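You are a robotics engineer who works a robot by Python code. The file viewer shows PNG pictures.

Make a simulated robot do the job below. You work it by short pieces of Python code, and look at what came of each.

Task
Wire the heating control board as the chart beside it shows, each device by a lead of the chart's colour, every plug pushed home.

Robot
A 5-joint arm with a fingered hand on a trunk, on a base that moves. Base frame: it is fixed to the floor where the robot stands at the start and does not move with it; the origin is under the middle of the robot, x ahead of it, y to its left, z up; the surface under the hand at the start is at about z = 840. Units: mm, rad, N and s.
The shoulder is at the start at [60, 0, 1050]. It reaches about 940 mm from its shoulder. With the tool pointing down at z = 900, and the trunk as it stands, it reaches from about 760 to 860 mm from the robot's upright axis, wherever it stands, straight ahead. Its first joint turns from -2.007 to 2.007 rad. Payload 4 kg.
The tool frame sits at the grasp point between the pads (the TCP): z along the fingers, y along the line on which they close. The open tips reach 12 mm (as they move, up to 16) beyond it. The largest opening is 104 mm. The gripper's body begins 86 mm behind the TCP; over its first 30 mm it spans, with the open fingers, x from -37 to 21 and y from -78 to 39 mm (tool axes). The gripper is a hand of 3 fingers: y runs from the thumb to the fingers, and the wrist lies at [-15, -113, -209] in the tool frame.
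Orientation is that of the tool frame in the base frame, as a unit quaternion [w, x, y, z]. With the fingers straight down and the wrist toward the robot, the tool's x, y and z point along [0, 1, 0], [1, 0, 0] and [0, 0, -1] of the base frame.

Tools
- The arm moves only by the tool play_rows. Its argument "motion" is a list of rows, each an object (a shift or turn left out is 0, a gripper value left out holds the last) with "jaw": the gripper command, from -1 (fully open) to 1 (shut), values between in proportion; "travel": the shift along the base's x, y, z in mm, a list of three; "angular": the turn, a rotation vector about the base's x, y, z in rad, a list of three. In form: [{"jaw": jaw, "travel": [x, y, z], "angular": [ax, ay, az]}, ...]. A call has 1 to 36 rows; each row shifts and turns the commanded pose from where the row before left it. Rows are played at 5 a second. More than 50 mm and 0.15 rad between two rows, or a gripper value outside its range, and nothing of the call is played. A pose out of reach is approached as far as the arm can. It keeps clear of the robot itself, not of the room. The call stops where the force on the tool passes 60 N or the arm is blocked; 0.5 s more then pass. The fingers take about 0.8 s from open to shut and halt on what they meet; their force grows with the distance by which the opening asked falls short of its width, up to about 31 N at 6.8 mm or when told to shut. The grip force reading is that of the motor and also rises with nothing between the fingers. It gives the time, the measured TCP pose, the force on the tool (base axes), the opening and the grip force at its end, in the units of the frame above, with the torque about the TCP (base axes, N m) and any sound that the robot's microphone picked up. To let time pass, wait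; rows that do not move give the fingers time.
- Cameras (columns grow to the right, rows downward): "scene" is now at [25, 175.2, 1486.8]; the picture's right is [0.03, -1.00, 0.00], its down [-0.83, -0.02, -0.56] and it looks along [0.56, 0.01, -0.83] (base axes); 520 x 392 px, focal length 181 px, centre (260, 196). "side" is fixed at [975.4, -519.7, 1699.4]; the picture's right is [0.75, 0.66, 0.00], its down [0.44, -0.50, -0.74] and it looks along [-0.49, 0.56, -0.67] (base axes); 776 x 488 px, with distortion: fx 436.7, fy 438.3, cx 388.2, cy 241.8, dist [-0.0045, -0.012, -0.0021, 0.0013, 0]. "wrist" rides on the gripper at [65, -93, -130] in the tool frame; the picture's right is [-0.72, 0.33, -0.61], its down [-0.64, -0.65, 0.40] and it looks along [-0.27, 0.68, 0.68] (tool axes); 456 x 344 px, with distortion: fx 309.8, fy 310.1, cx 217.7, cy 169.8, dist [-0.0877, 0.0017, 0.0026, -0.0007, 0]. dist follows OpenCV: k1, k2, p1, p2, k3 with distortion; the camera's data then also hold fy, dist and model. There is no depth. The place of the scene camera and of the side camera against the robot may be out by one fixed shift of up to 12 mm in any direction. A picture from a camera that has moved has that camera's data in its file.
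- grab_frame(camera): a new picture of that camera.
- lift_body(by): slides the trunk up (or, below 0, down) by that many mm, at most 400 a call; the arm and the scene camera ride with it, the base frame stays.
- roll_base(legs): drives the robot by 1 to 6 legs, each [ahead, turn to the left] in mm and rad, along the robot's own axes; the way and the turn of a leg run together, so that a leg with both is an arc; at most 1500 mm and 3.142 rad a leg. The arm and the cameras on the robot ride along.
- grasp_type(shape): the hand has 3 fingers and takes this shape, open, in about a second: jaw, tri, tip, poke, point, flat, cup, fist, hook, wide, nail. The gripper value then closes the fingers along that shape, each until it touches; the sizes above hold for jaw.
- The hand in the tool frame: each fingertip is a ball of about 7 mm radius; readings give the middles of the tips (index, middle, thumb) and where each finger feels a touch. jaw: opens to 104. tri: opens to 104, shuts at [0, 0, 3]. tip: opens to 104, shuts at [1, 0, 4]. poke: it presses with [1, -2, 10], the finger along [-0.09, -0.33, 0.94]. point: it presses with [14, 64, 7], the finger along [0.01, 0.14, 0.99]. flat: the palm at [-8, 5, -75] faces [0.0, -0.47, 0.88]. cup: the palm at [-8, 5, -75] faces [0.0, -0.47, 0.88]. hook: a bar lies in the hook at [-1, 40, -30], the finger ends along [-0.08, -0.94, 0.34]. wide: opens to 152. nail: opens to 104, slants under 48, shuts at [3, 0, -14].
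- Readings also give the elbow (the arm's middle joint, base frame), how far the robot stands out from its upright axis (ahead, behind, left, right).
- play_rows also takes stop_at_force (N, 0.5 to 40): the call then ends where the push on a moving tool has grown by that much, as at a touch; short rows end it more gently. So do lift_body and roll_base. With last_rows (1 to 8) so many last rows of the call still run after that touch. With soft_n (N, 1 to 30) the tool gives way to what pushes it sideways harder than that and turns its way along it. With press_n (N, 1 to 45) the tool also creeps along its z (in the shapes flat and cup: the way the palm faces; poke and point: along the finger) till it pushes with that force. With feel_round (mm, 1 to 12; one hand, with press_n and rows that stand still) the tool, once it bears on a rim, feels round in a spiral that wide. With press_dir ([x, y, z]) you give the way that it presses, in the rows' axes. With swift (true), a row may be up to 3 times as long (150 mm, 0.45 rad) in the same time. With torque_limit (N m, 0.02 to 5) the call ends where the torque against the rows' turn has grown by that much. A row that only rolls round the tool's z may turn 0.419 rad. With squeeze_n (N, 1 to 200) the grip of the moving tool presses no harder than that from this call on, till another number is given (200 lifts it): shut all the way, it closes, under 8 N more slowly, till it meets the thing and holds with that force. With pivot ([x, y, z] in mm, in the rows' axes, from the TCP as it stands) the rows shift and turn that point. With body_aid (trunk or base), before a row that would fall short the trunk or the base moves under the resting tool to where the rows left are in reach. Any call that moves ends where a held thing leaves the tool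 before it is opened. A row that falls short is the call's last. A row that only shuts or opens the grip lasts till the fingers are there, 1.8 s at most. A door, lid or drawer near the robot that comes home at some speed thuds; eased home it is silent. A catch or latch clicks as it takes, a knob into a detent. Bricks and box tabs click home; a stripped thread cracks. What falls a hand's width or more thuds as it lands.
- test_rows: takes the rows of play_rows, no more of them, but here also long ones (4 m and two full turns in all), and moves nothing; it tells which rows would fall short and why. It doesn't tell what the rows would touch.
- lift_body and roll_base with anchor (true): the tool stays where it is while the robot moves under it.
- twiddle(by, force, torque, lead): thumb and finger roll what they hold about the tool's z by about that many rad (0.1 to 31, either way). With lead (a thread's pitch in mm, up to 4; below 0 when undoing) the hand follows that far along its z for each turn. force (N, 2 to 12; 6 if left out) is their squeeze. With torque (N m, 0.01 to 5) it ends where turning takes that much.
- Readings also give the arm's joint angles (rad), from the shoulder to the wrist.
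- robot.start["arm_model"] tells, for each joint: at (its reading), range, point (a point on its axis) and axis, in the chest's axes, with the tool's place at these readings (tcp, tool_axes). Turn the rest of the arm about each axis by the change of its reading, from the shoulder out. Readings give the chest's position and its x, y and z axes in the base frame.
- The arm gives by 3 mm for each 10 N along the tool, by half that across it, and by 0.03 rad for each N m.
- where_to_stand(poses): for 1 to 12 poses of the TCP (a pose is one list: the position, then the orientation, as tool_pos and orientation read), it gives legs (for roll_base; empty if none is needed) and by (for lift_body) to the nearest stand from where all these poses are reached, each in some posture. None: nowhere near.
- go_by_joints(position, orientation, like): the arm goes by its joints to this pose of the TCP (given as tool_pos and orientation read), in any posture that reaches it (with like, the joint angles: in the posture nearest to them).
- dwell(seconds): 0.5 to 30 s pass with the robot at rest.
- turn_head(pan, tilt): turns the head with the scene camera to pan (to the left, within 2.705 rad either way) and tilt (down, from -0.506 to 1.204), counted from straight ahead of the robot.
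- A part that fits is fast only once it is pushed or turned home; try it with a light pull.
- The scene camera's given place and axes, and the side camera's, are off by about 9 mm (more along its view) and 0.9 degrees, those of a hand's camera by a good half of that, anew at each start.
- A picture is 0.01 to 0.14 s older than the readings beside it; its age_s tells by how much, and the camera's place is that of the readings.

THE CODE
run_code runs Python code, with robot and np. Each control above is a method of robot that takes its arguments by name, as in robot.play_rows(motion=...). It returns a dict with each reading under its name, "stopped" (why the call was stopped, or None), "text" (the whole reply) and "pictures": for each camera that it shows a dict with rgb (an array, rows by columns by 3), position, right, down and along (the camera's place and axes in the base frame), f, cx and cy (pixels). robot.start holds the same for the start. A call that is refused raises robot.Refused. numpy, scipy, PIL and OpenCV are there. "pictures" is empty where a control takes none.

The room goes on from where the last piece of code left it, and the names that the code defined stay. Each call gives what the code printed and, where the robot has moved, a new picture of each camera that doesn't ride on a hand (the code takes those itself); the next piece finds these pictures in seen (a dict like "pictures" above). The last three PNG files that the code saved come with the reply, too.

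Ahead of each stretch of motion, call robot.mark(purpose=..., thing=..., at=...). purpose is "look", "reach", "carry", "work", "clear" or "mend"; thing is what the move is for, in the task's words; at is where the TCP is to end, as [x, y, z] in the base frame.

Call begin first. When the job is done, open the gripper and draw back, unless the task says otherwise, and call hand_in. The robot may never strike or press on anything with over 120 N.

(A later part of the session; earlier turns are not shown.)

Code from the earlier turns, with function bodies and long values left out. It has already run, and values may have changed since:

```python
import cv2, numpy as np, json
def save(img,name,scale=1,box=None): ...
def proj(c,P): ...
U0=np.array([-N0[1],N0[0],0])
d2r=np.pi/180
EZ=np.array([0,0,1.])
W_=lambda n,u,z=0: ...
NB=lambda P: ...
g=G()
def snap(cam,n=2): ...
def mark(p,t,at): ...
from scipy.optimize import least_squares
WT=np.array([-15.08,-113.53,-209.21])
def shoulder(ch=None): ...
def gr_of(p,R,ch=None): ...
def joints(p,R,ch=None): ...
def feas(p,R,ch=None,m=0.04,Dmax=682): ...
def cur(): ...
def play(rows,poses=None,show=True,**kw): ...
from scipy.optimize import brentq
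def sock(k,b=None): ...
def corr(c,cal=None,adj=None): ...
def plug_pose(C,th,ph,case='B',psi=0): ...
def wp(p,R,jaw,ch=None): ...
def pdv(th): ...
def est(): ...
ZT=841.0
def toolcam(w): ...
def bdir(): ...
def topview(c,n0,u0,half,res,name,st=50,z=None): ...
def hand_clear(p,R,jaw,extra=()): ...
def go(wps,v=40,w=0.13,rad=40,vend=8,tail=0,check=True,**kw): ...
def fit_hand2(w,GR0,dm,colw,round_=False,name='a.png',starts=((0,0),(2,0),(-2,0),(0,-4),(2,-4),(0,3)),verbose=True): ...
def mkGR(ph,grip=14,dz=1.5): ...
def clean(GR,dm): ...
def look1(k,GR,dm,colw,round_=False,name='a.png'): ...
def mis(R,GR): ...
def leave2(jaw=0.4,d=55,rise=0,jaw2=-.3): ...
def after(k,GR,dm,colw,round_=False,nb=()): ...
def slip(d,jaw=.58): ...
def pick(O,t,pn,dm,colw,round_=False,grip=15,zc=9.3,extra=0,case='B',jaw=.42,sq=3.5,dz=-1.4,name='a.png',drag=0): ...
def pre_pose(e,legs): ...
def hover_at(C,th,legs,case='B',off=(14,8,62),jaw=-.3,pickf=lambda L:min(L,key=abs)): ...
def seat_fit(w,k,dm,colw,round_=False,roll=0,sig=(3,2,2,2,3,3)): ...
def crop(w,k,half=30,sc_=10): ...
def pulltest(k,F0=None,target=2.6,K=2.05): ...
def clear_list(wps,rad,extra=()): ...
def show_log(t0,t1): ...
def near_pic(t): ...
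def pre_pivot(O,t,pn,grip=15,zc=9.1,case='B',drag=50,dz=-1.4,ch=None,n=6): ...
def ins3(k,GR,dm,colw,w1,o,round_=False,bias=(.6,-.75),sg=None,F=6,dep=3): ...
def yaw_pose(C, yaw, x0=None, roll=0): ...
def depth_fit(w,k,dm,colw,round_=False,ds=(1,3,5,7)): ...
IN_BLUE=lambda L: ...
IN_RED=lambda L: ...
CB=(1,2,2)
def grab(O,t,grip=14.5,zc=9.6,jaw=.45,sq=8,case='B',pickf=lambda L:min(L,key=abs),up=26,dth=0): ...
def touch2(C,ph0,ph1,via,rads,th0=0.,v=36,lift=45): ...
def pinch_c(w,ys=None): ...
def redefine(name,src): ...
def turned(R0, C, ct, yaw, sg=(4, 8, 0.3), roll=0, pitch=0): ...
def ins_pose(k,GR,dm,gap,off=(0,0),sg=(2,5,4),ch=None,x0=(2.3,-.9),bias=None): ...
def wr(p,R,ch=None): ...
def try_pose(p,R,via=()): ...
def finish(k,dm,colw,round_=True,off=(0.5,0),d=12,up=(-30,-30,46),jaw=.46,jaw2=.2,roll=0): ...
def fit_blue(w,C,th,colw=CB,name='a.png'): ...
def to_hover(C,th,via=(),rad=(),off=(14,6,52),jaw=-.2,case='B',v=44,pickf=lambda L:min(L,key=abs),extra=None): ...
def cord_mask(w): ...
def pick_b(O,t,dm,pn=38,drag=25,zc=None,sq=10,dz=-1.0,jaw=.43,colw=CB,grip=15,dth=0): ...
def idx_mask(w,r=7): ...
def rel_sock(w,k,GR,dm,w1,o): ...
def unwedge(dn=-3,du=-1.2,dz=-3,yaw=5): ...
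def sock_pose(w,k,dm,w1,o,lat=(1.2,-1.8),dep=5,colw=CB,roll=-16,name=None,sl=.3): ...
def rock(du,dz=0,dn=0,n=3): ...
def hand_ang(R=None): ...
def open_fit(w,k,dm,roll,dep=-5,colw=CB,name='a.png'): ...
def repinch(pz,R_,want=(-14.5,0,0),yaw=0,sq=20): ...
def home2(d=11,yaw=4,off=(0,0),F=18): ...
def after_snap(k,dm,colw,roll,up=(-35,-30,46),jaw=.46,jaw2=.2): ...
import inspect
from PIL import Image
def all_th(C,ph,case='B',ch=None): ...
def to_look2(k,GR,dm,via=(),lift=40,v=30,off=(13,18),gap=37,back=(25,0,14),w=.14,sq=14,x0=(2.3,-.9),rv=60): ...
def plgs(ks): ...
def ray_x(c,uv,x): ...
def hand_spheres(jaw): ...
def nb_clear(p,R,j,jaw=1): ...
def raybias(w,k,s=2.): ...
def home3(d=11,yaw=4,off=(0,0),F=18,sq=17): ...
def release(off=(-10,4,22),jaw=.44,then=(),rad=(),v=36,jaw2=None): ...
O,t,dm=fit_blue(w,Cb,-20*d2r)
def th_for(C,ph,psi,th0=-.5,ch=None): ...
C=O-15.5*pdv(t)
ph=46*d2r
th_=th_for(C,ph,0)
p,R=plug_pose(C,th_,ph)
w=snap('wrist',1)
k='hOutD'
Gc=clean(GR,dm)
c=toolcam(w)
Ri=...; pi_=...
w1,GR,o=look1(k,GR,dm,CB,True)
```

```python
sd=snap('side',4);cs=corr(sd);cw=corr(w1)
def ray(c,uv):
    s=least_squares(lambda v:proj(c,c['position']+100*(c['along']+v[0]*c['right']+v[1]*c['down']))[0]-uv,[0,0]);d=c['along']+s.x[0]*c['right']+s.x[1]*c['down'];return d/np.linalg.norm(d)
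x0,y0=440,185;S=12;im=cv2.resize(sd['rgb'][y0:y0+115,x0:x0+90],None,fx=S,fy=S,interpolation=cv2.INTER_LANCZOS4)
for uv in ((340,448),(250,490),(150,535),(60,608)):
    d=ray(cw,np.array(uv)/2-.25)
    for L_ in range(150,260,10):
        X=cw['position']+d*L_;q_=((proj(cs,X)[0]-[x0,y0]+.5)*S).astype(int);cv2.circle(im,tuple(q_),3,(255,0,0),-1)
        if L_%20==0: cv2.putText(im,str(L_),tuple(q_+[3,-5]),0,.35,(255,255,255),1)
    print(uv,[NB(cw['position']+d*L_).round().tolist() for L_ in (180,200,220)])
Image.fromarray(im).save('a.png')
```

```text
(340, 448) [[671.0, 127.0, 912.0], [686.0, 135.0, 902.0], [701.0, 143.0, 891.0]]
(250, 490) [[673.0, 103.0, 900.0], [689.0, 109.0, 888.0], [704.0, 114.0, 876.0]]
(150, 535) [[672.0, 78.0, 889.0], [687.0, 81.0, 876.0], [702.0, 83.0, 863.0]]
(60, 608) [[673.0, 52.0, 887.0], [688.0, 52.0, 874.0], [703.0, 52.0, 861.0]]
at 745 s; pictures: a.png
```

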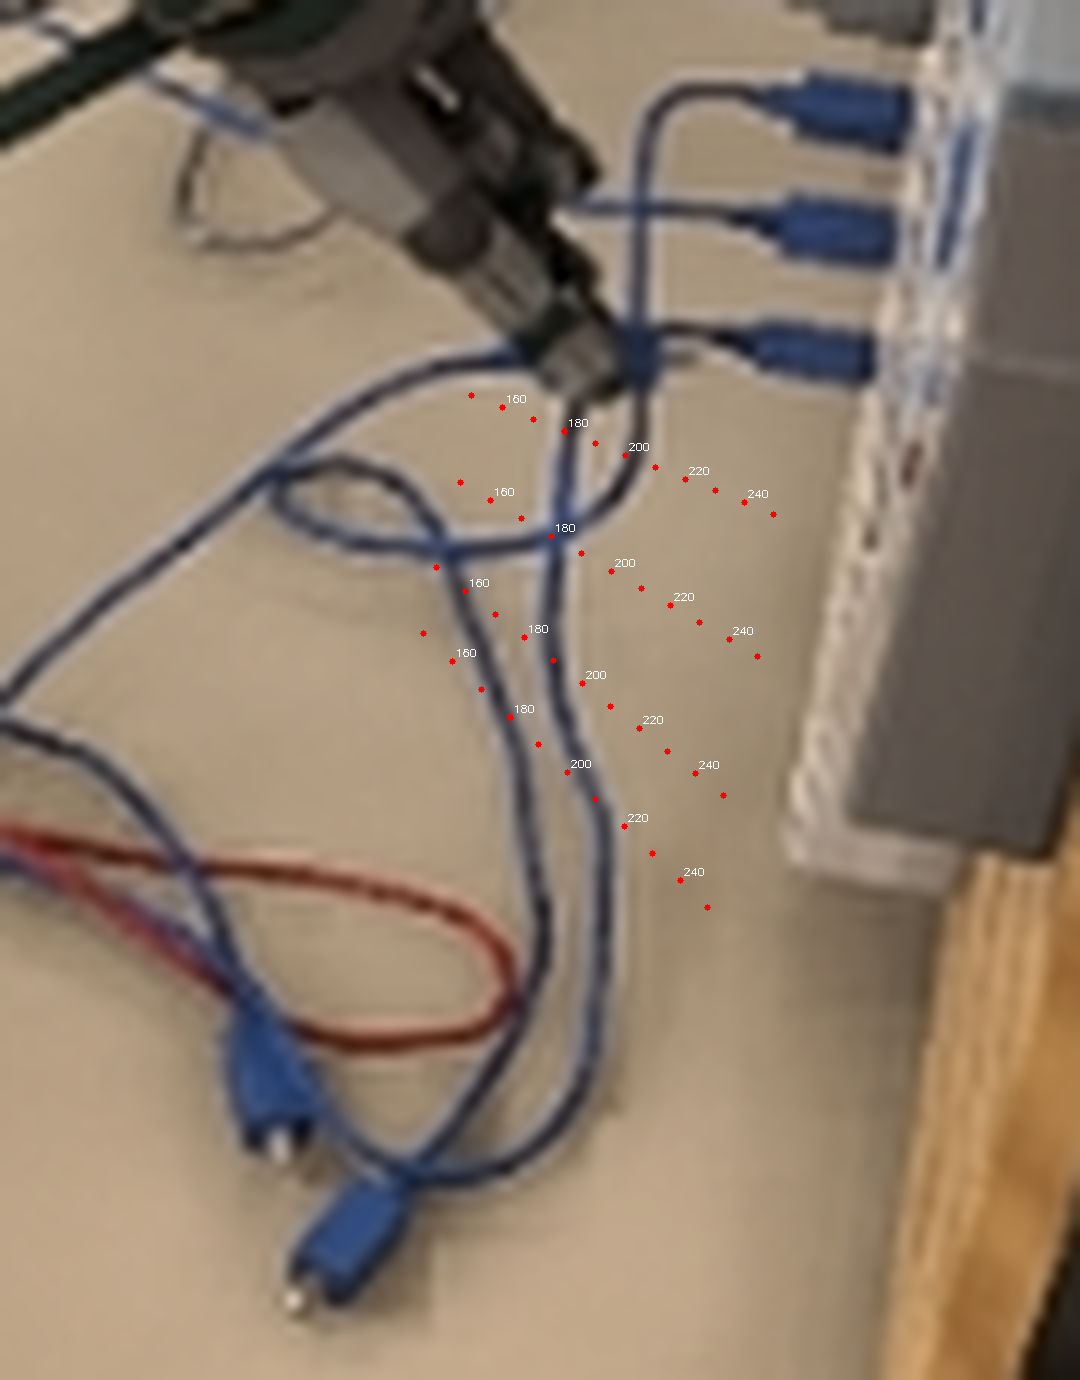

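```python
ok=ins3(k,GR,dm,CB,w1,o,True,bias=(.85,-1.05))
if ok:
    GR=after(k,g.GR,dm,CB,True);rel_sock(g.w,k,GR,dm,w1,o)
    save(g.w['rgb'],'c.png',2)
```

```text
planned mis [-21.    2.    3.5]
t 746.3 stop: None | tcp nuz [703.4 123.8 920.2] F nuz [-0.2 -0.5 -0.8] w 11.1 gf 14.0 | base [  98.5 -226.8 1293.8] -63.3 q [-1.758  1.22   1.23   0.065 -1.292]
   >> touch: [[0.9, 8.1, 4.3], -, [0.9, -8.6, 2.8]] | joints allow a turn about the tool's z of: [0.0, 0.0]
   err nuz [-0.3  0.8  0.6] rot [ 0.11 -0.02  0.04]
pinch in plug [-15.   -0.    1.9] phi 33.7 yaw 1.5 roll -2.8 rms 0.19 n 49 scores [np.float64(0.86), np.float64(0.86), np.float64(0.86)] tips [[-18.2, -0.1, 18.5], [-18.3, -0.3, 18.4], [-18.4, -0.1, 18.5]]
  align [  -0.25   -1.      0.93 1931.25] True tip-model [-6.4  0.   2. ] aim [0.3 0.2] need [ 0.3 -1.8] mis [-20.9   3.9   3.9]
t 748.4 stop: stopped in row 7: the force on the tool changed by as much as was asked; the commanded pose now lies on the row's line, as far along as the tool got | tcp nuz [714.7 123.8 919. ] F nuz [-1.9  0.6  0.5] w 11.0 gf 13.9 | base [  98.2 -226.8 1293.7] -63.3 q [-1.747  1.251  1.164  0.099 -1.293]
   >> touch: [[1.1, 7.7, 4.3], -, [2.1, -8.2, 2.7]] | joints allow a turn about the tool's z of: [0.0, 0.0] | stopped in row 7: the force on the tool changed by as much as was asked; the commanded pose now lies on the row's line, as far along as the tool got
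   err nuz [-11.2   0.4  -0.5] rot [-0.13 -0.    0.64]
  rise 1.4 tip-socket [3.5 1.1 1.1]
pinch in plug [-14.2  -0.    1.8] phi 32.7 yaw -1.5 roll 0.8 rms 0.13 n 51 scores [np.float64(0.89), np.float64(0.89), np.float64(0.89), np.float64(0.88)] tips [[-17.3, -1.2, 17.8], [-17.3, -1.2, 17.8], [-17.4, -1.3, 17.7]]
tip-socket [2.5 0.  1.5] mis [-20.2   5.1   2.1] cam [ 5.1 -1.3  2.6] align [  -1.5     0.75    0.93 1493.44] []
  depth 5.1 tip-sock [ 0.4 -0.5] q 0.93
at 748 s; pictures: scene, side, a.png, b.png, c.png
```

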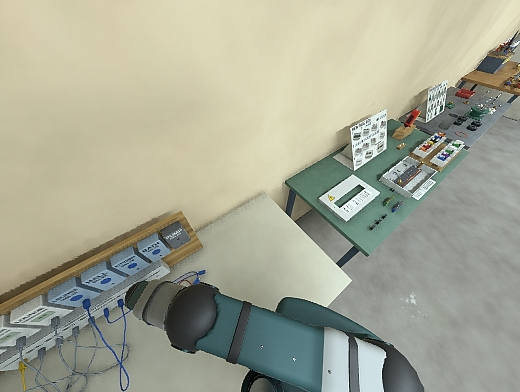

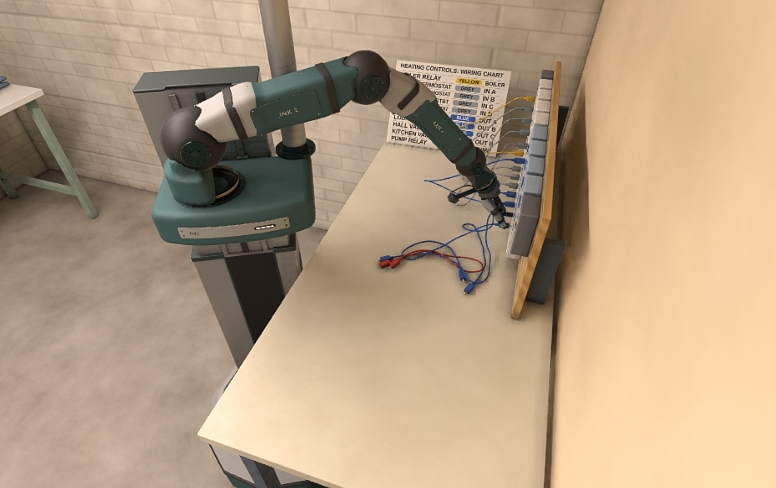

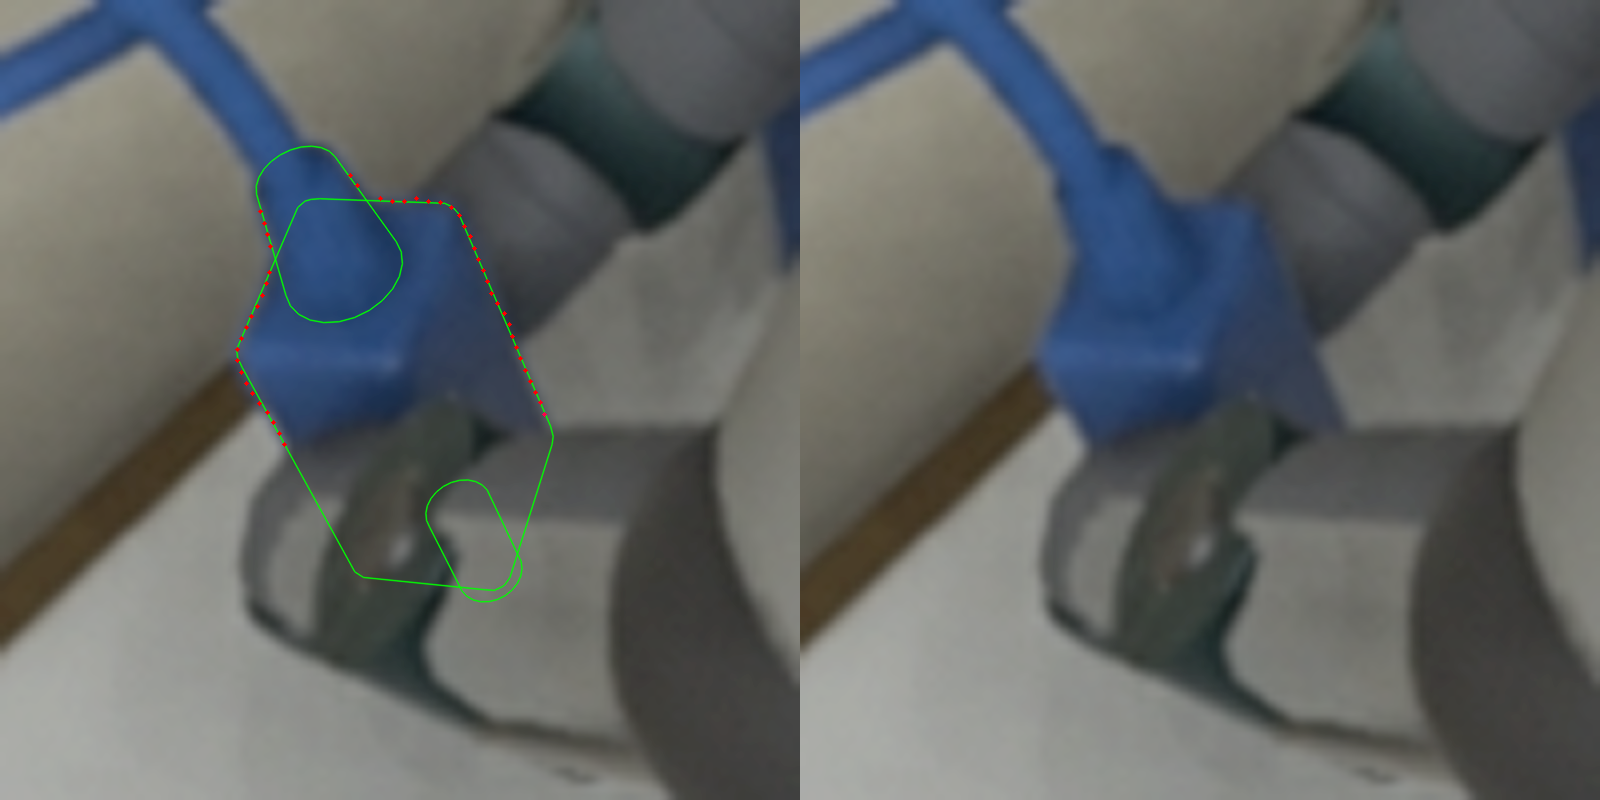

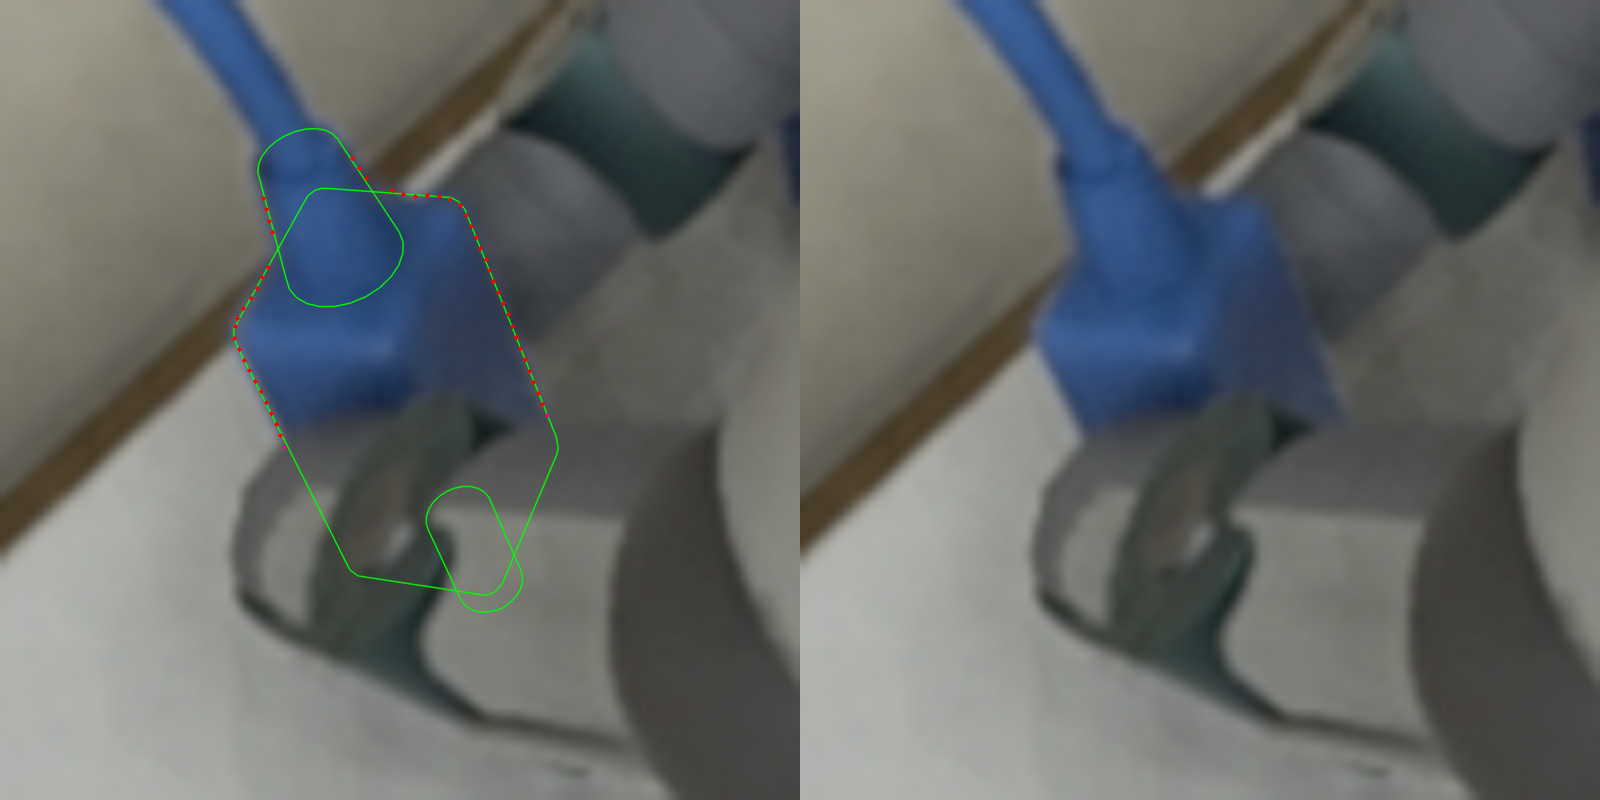

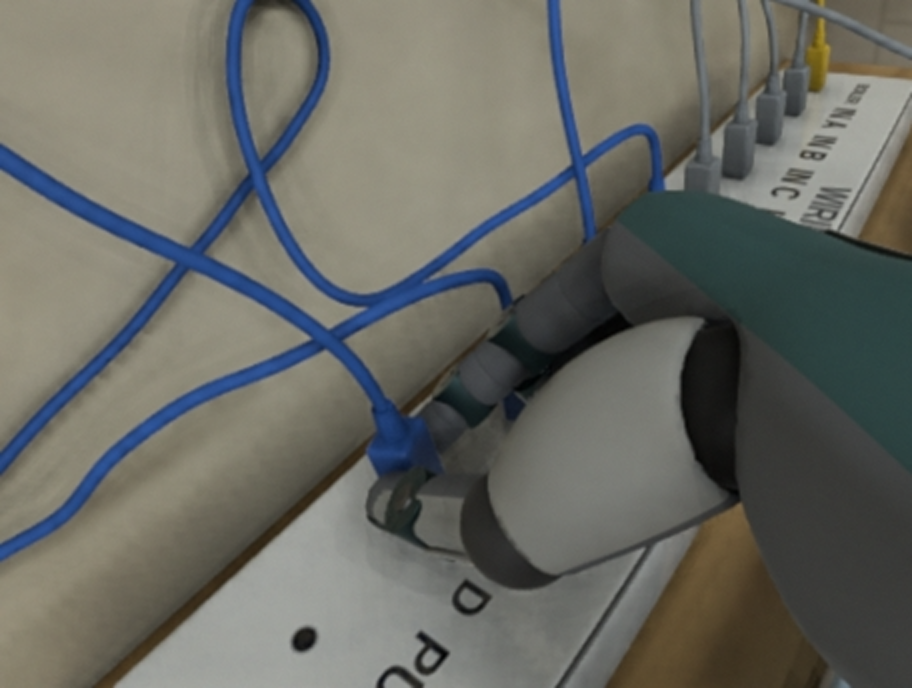

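```python
sn=home3()
if sn: pulltest(k,target=3.5,K=1.7)
w=snap('wrist',1);save(w['rgb'],'c.png',2)
sd=snap('side',4);topview(sd,540,0,170,.3,'a.png',st=20,z=ZT+7);Image.fromarray(cv2.resize(sd['rgb'][200:310,360:520],None,fx=10,fy=10,interpolation=cv2.INTER_LANCZOS4)).save('b.png')
```

```text
turn roll,pitch,yaw [-1.2  3.2  4. ]
t 750.1 stop: None | tcp nuz [719.8 123.  920.6] F nuz [-16.8   1.2   3. ] w 10.5 gf 17.2 | base [  94.  -227.9 1292.9] -63.3 q [-1.745  1.257  1.168  0.07  -1.37 ]
   >> touch: [[5.5, 8.0, 3.9], -, [5.3, -6.9, 3.0]] | joints allow a turn about the tool's z of: [0.0, -0.524]
   err nuz [-5.6 -0.7  1.7] rot [-0.05  0.48 -0.16]
   T [-0.013  0.093 -0.02 ] [[4.9, 11.2, 3.7], [-9.2, -3.4, -58.5], [5.1, -11.7, 3.4]]
at 750 s; pictures: scene, side, c.png, a.png, b.png
```

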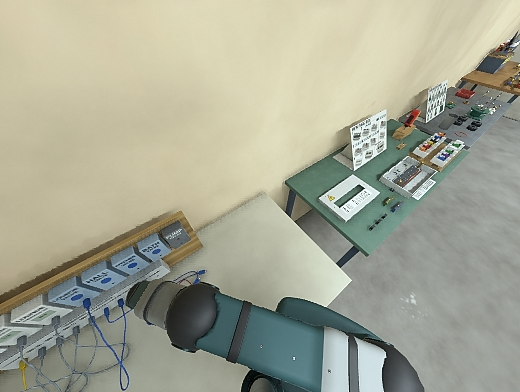

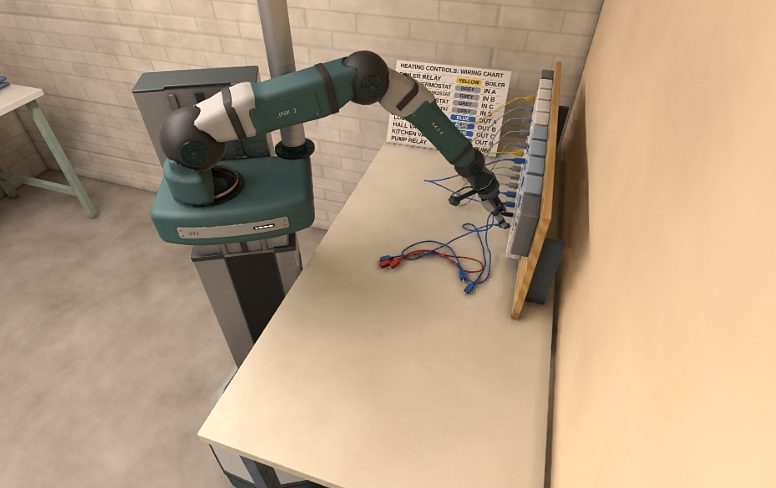

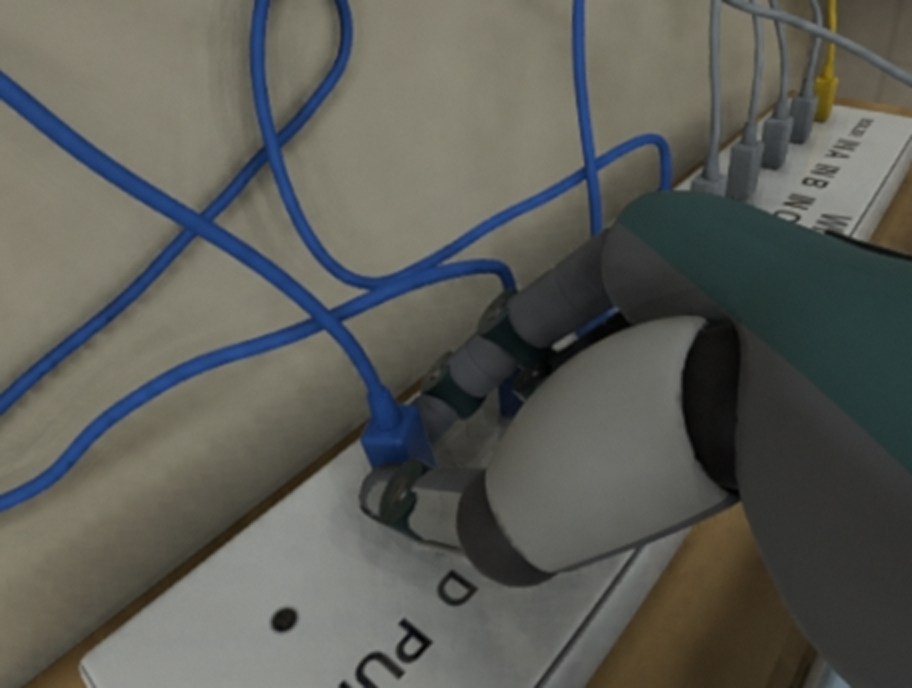

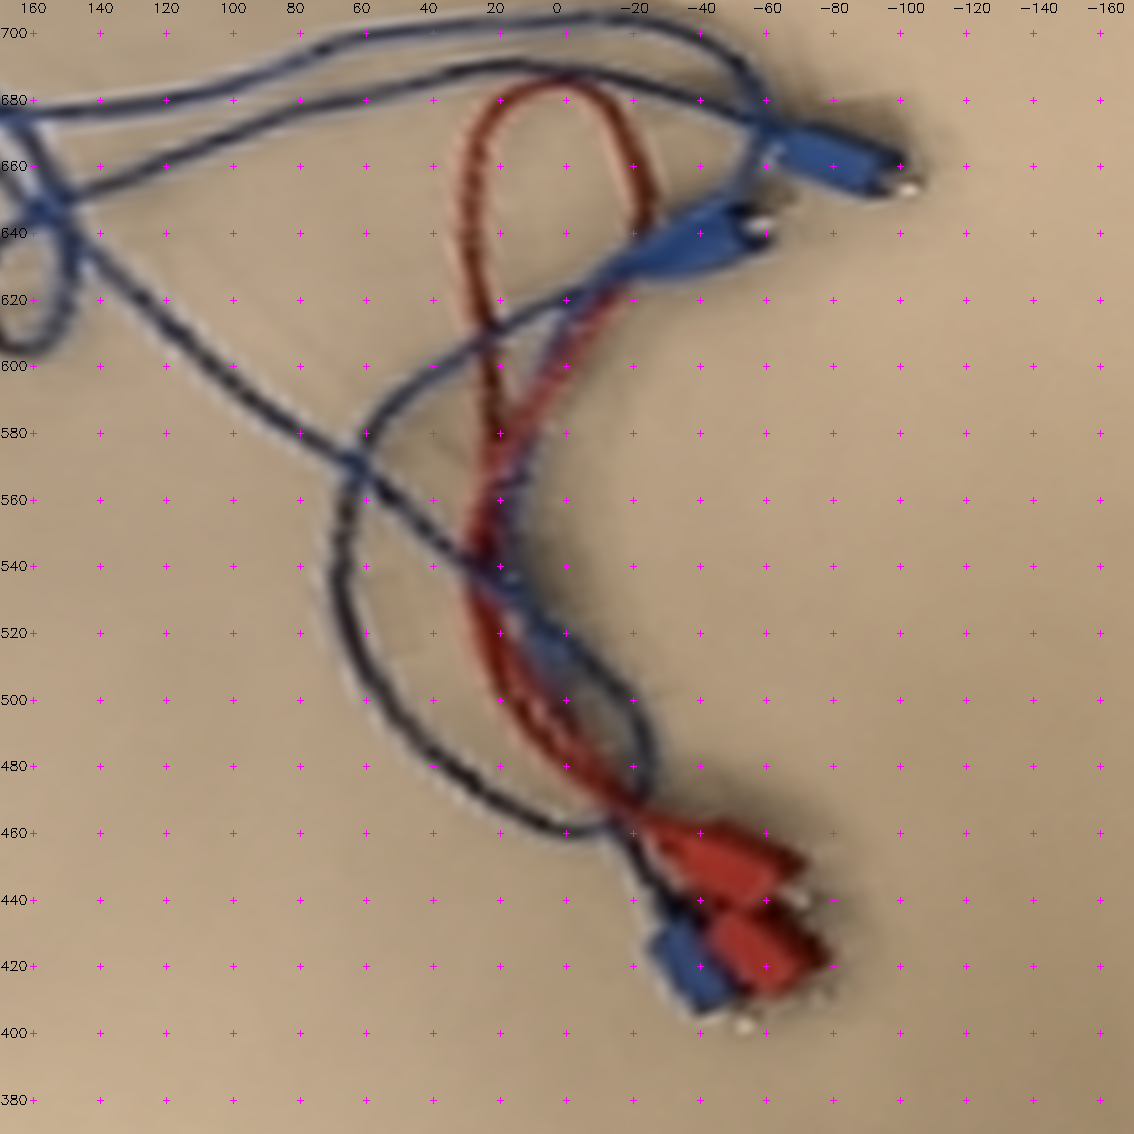

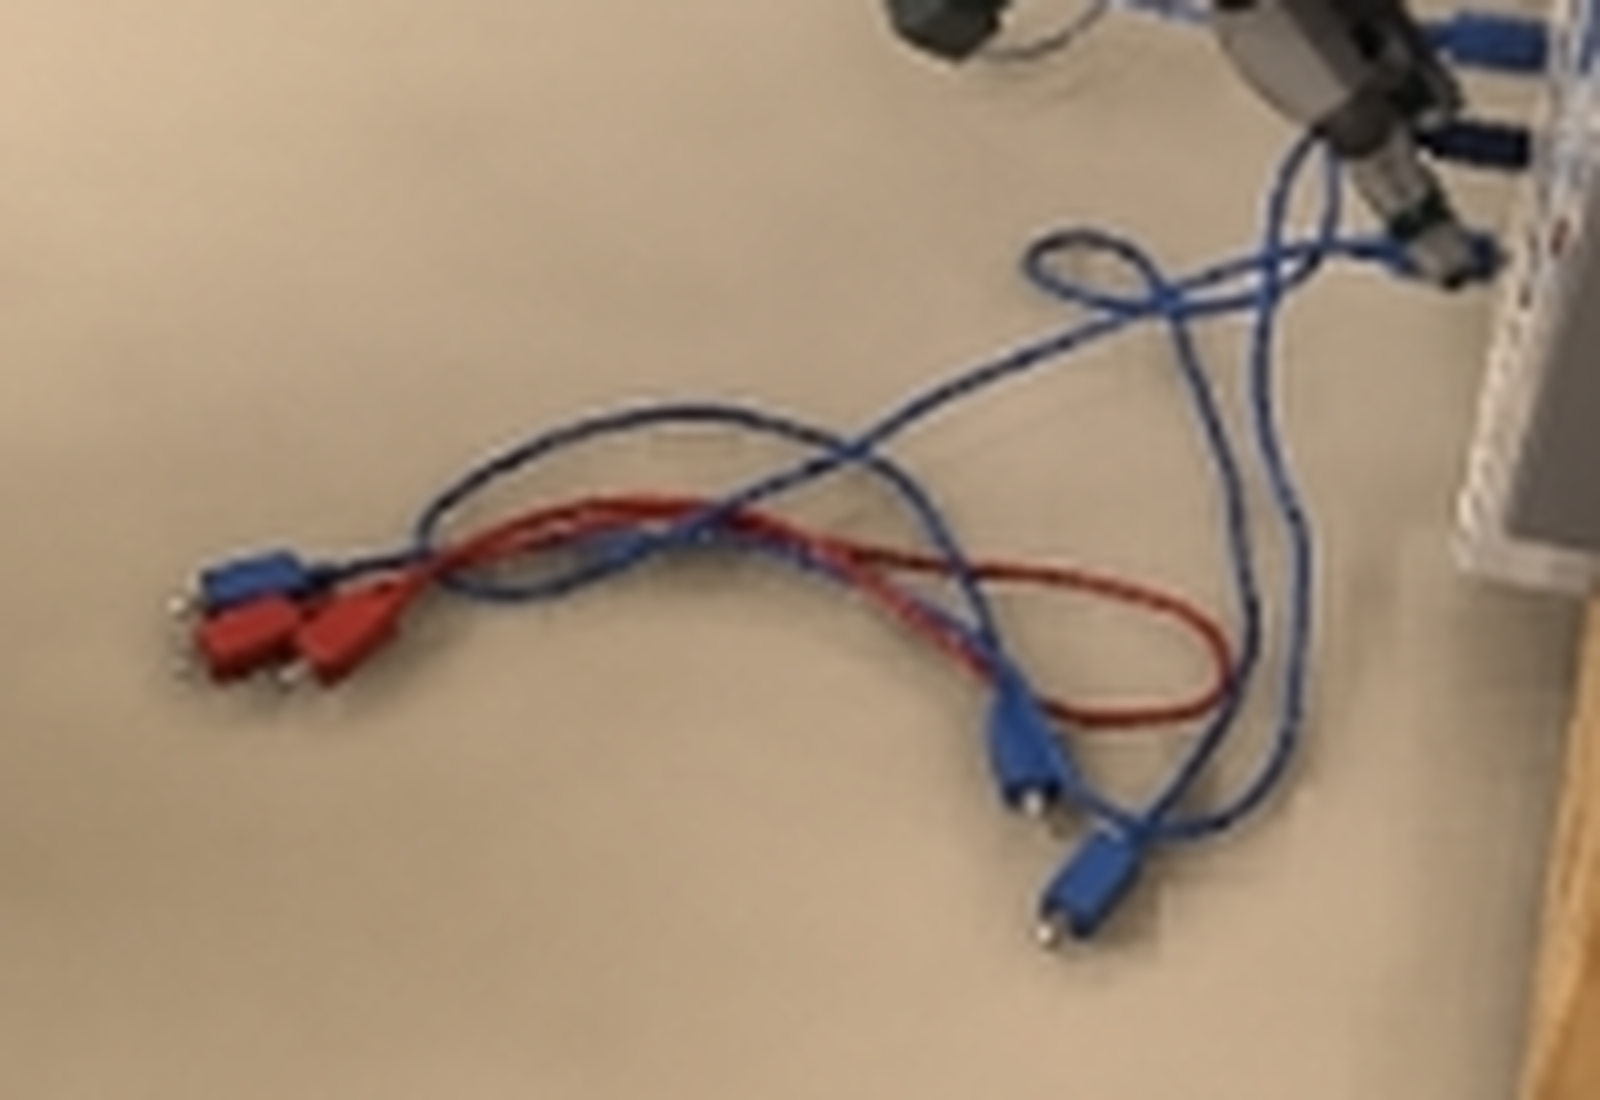

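```python
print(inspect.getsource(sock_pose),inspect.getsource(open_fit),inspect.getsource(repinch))
GR2=after(k,GR,dm,CB,True);rel_sock(g.w,k,GR2,dm,w1,o)
```

```text
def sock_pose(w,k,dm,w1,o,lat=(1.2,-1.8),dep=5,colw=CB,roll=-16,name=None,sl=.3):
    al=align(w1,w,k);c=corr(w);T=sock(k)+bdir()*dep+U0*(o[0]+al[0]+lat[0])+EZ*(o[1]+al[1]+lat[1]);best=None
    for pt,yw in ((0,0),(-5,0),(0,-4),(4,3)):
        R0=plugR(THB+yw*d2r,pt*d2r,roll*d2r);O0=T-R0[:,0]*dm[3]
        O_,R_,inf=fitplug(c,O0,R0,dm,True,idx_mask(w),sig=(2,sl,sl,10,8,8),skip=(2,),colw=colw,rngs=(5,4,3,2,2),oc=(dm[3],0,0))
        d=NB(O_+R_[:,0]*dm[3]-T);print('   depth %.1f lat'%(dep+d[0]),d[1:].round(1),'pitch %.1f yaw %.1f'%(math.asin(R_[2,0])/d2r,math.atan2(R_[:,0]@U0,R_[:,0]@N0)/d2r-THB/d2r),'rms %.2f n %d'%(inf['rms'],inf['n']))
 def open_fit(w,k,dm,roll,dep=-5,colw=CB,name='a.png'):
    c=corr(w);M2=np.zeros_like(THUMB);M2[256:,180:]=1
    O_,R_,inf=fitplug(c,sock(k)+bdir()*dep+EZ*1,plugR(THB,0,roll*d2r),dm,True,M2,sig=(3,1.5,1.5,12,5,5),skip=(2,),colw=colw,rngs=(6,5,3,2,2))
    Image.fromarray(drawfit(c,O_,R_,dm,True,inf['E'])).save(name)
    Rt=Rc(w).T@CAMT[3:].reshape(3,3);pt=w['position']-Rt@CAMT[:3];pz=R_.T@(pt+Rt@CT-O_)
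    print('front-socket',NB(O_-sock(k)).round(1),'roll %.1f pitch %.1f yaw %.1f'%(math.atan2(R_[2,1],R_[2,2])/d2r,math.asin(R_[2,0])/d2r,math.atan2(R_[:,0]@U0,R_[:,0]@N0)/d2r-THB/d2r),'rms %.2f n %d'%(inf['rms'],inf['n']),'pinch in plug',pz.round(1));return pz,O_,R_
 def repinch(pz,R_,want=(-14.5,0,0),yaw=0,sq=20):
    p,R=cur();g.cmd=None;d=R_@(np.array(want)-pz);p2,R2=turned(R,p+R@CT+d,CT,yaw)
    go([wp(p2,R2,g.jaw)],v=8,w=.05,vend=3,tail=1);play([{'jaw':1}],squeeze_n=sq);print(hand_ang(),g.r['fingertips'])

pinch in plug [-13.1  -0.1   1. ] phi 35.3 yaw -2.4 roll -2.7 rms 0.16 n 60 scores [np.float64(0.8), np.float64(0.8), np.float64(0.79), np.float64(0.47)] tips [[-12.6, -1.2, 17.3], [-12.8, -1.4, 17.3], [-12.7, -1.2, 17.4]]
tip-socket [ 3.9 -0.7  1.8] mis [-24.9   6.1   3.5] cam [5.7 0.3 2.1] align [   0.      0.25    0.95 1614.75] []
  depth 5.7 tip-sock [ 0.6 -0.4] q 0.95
at 750 s; pictures: b.png
```

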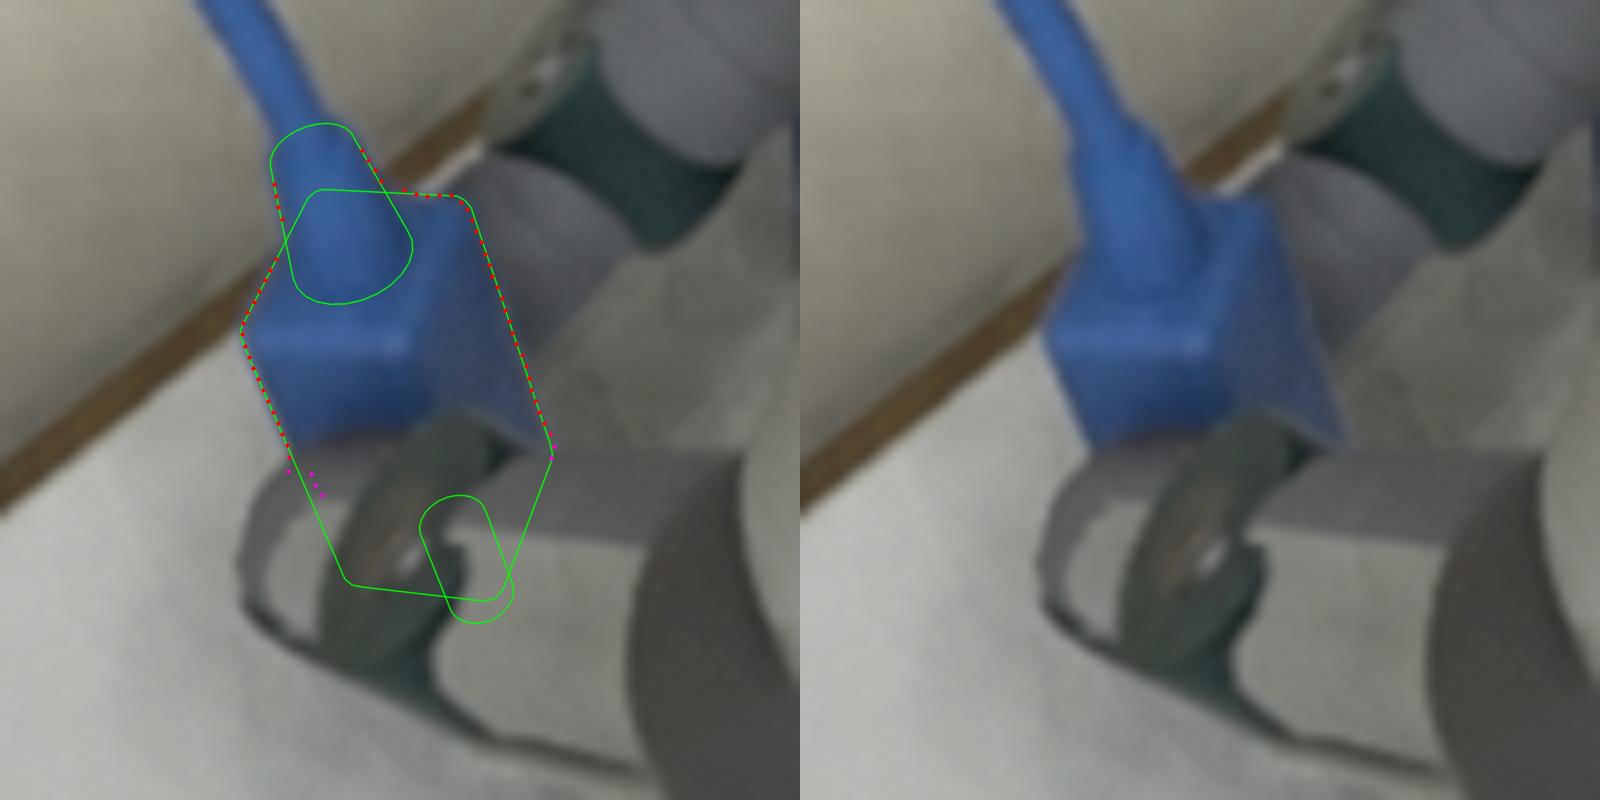

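```python
p,R=est();gm,q7,_=gr_of(p,R);mark('work',g.thing,cur()[0]+bdir()*4)
r=go([(p+EZ*3.2+U0*1.0-bdir()*1.0,gm,q7,1)],v=1.6,vend=1.6,tail=1)
print(NB(np.array(r['torque'])),r['fingertips'])
GR2=after(k,GR2,dm,CB,True);rel_sock(g.w,k,GR2,dm,w1,o)
```

```text
t 750.9 stop: None | tcp nuz [723.1 123.8 922.5] F nuz [-8.  -0.1 -0.1] w 10.4 gf 16.8 | base [  96.8 -227.7 1293.6] -63.4 q [-1.745  1.253  1.166  0.073 -1.37 ]
   >> touch: [[5.2, 8.1, 4.3], -, [4.9, -6.4, 2.7]] | joints allow a turn about the tool's z of: [0.0, -0.524] | heard: snap
   err nuz [ 1.5 -0.5 -0.4] rot [ 0.16  0.24 -0.23]
[-0.013  0.093 -0.05 ] [[4.9, 11.2, 3.7], [-9.2, -3.4, -58.5], [5.1, -11.7, 3.4]]
pinch in plug [-13.6   0.    1. ] phi 39.9 yaw -0.4 roll -4.1 rms 0.15 n 55 scores [np.float64(0.81), np.float64(0.8), np.float64(0.8), np.float64(0.79)] tips [[-12.0, -0.5, 19.1], [-12.3, -0.8, 19.1], [-12.3, -0.7, 19.2]]
tip-socket [7.9 0.1 1.8] mis [-26.6   1.3   4.6] cam [ 7.8 -0.   1.7] align [  -0.25   -0.75    0.95 1541.38] []
  depth 7.8 tip-sock [0.5 0.2] q 0.95
at 751 s; pictures: scene, side, b.png
```

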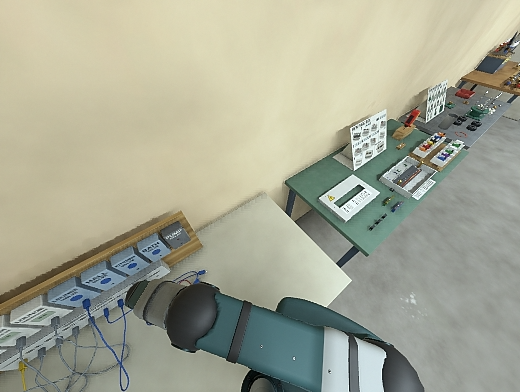

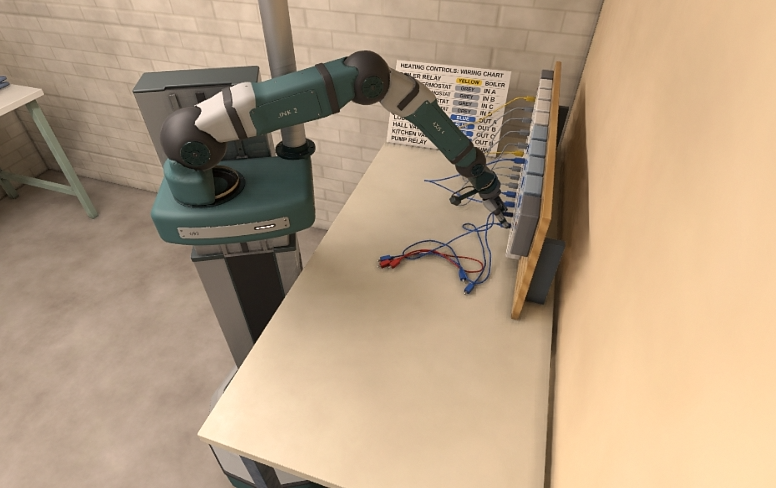

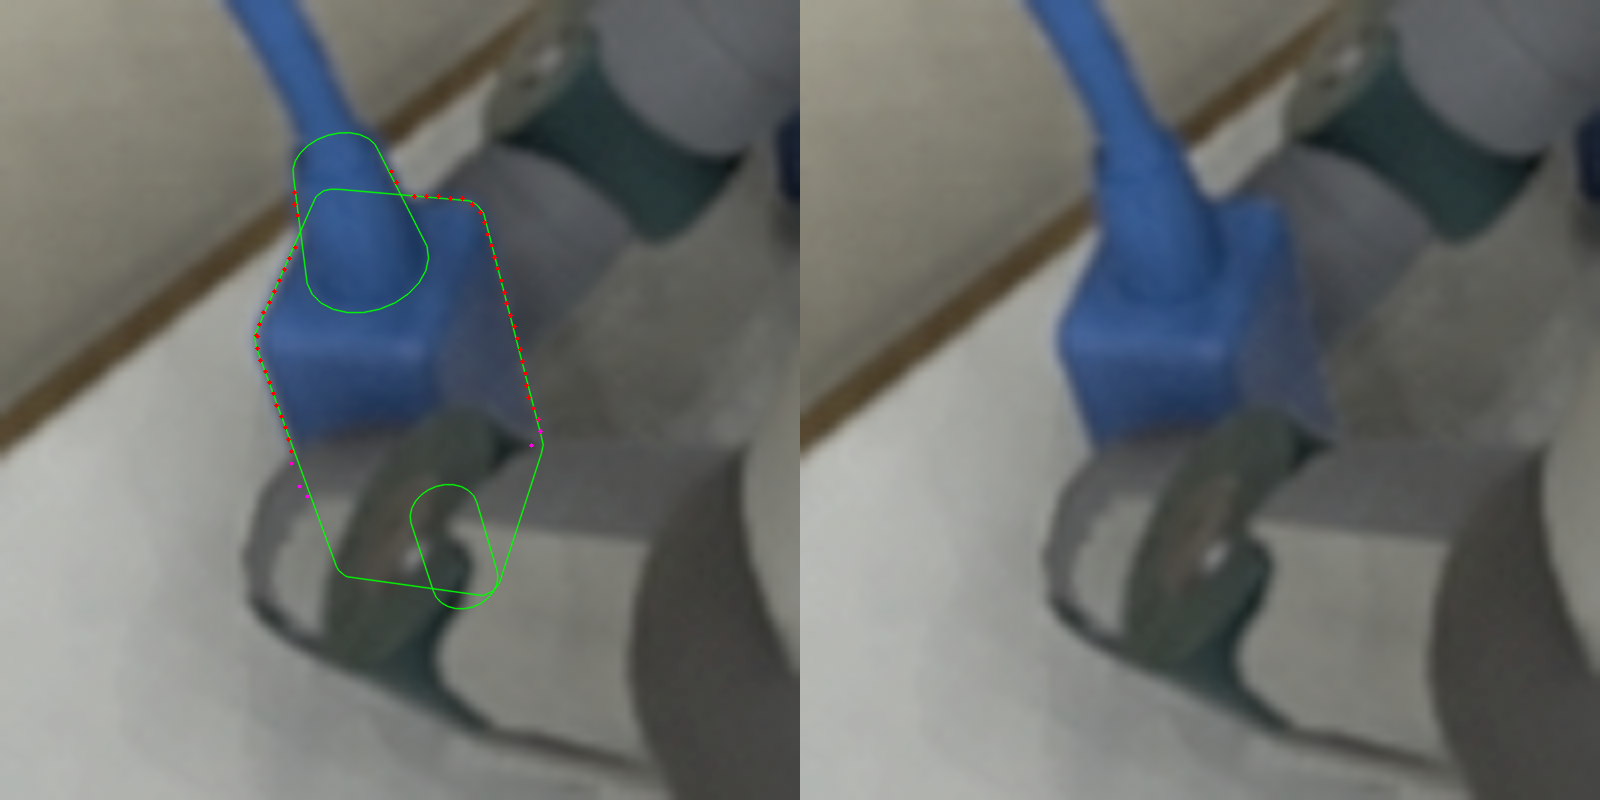

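```python
p,R=est();gm,q7,_=gr_of(p,R)
r=go([(p+bdir()*2.5+U0*.6,gm,q7,1)],v=2.5,vend=2.5)
GR2=after(k,GR2,dm,CB,True);rel_sock(g.w,k,GR2,dm,w1,o)
pulltest(k,target=3.5,K=1.6)
```

```text
t 751.5 stop: None | tcp nuz [724.2 124.1 922.8] F nuz [-10.   -0.1   0. ] w 10.5 gf 17.2 | base [  96.4 -227.9 1293.7] -63.3 q [-1.744  1.258  1.155  0.079 -1.372]
   >> touch: [[4.5, 8.6, 4.2], -, [4.8, -7.0, 3.1]] | joints allow a turn about the tool's z of: [0.0, -0.524]
   err nuz [-0.7 -0.5  0.1] rot [-0.13  0.14 -0.12]
pinch in plug [-13.3  -0.1   1. ] phi 40.0 yaw -1.4 roll -4.3 rms 0.17 n 54 scores [np.float64(0.8), np.float64(0.8), np.float64(0.78), np.float64(0.77)] tips [[-11.9, -0.8, 19.0], [-12.0, -0.7, 19.1], [-11.8, -0.6, 19.1]]
tip-socket [8.8 0.1 2.3] mis [-26.9   1.4   3.5] cam [9.9 1.1 1.5] align [   0.25   -0.25    0.95 1599.25] []
  depth 9.9 tip-sock [ 1.1 -0.5] q 0.95
t 752.7 stop: None | tcp nuz [720.9 125.4 921.5] F nuz [ 2.3 -1.8 -3.1] w 10.2 gf 16.4 | base [  98.3 -227.9 1293.2] -63.3 q [-1.749  1.248  1.18   0.059 -1.368]
   >> mean force: [2.04, -0.16, -3.37] | touch: [[2.9, 7.9, 3.7], -, [3.3, -6.8, 3.2]] | joints allow a turn about the tool's z of: [0.0, -0.524]
   mean F nuz [ 1.8  -0.98 -3.37]
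at 753 s; pictures: scene, side, b.png
```

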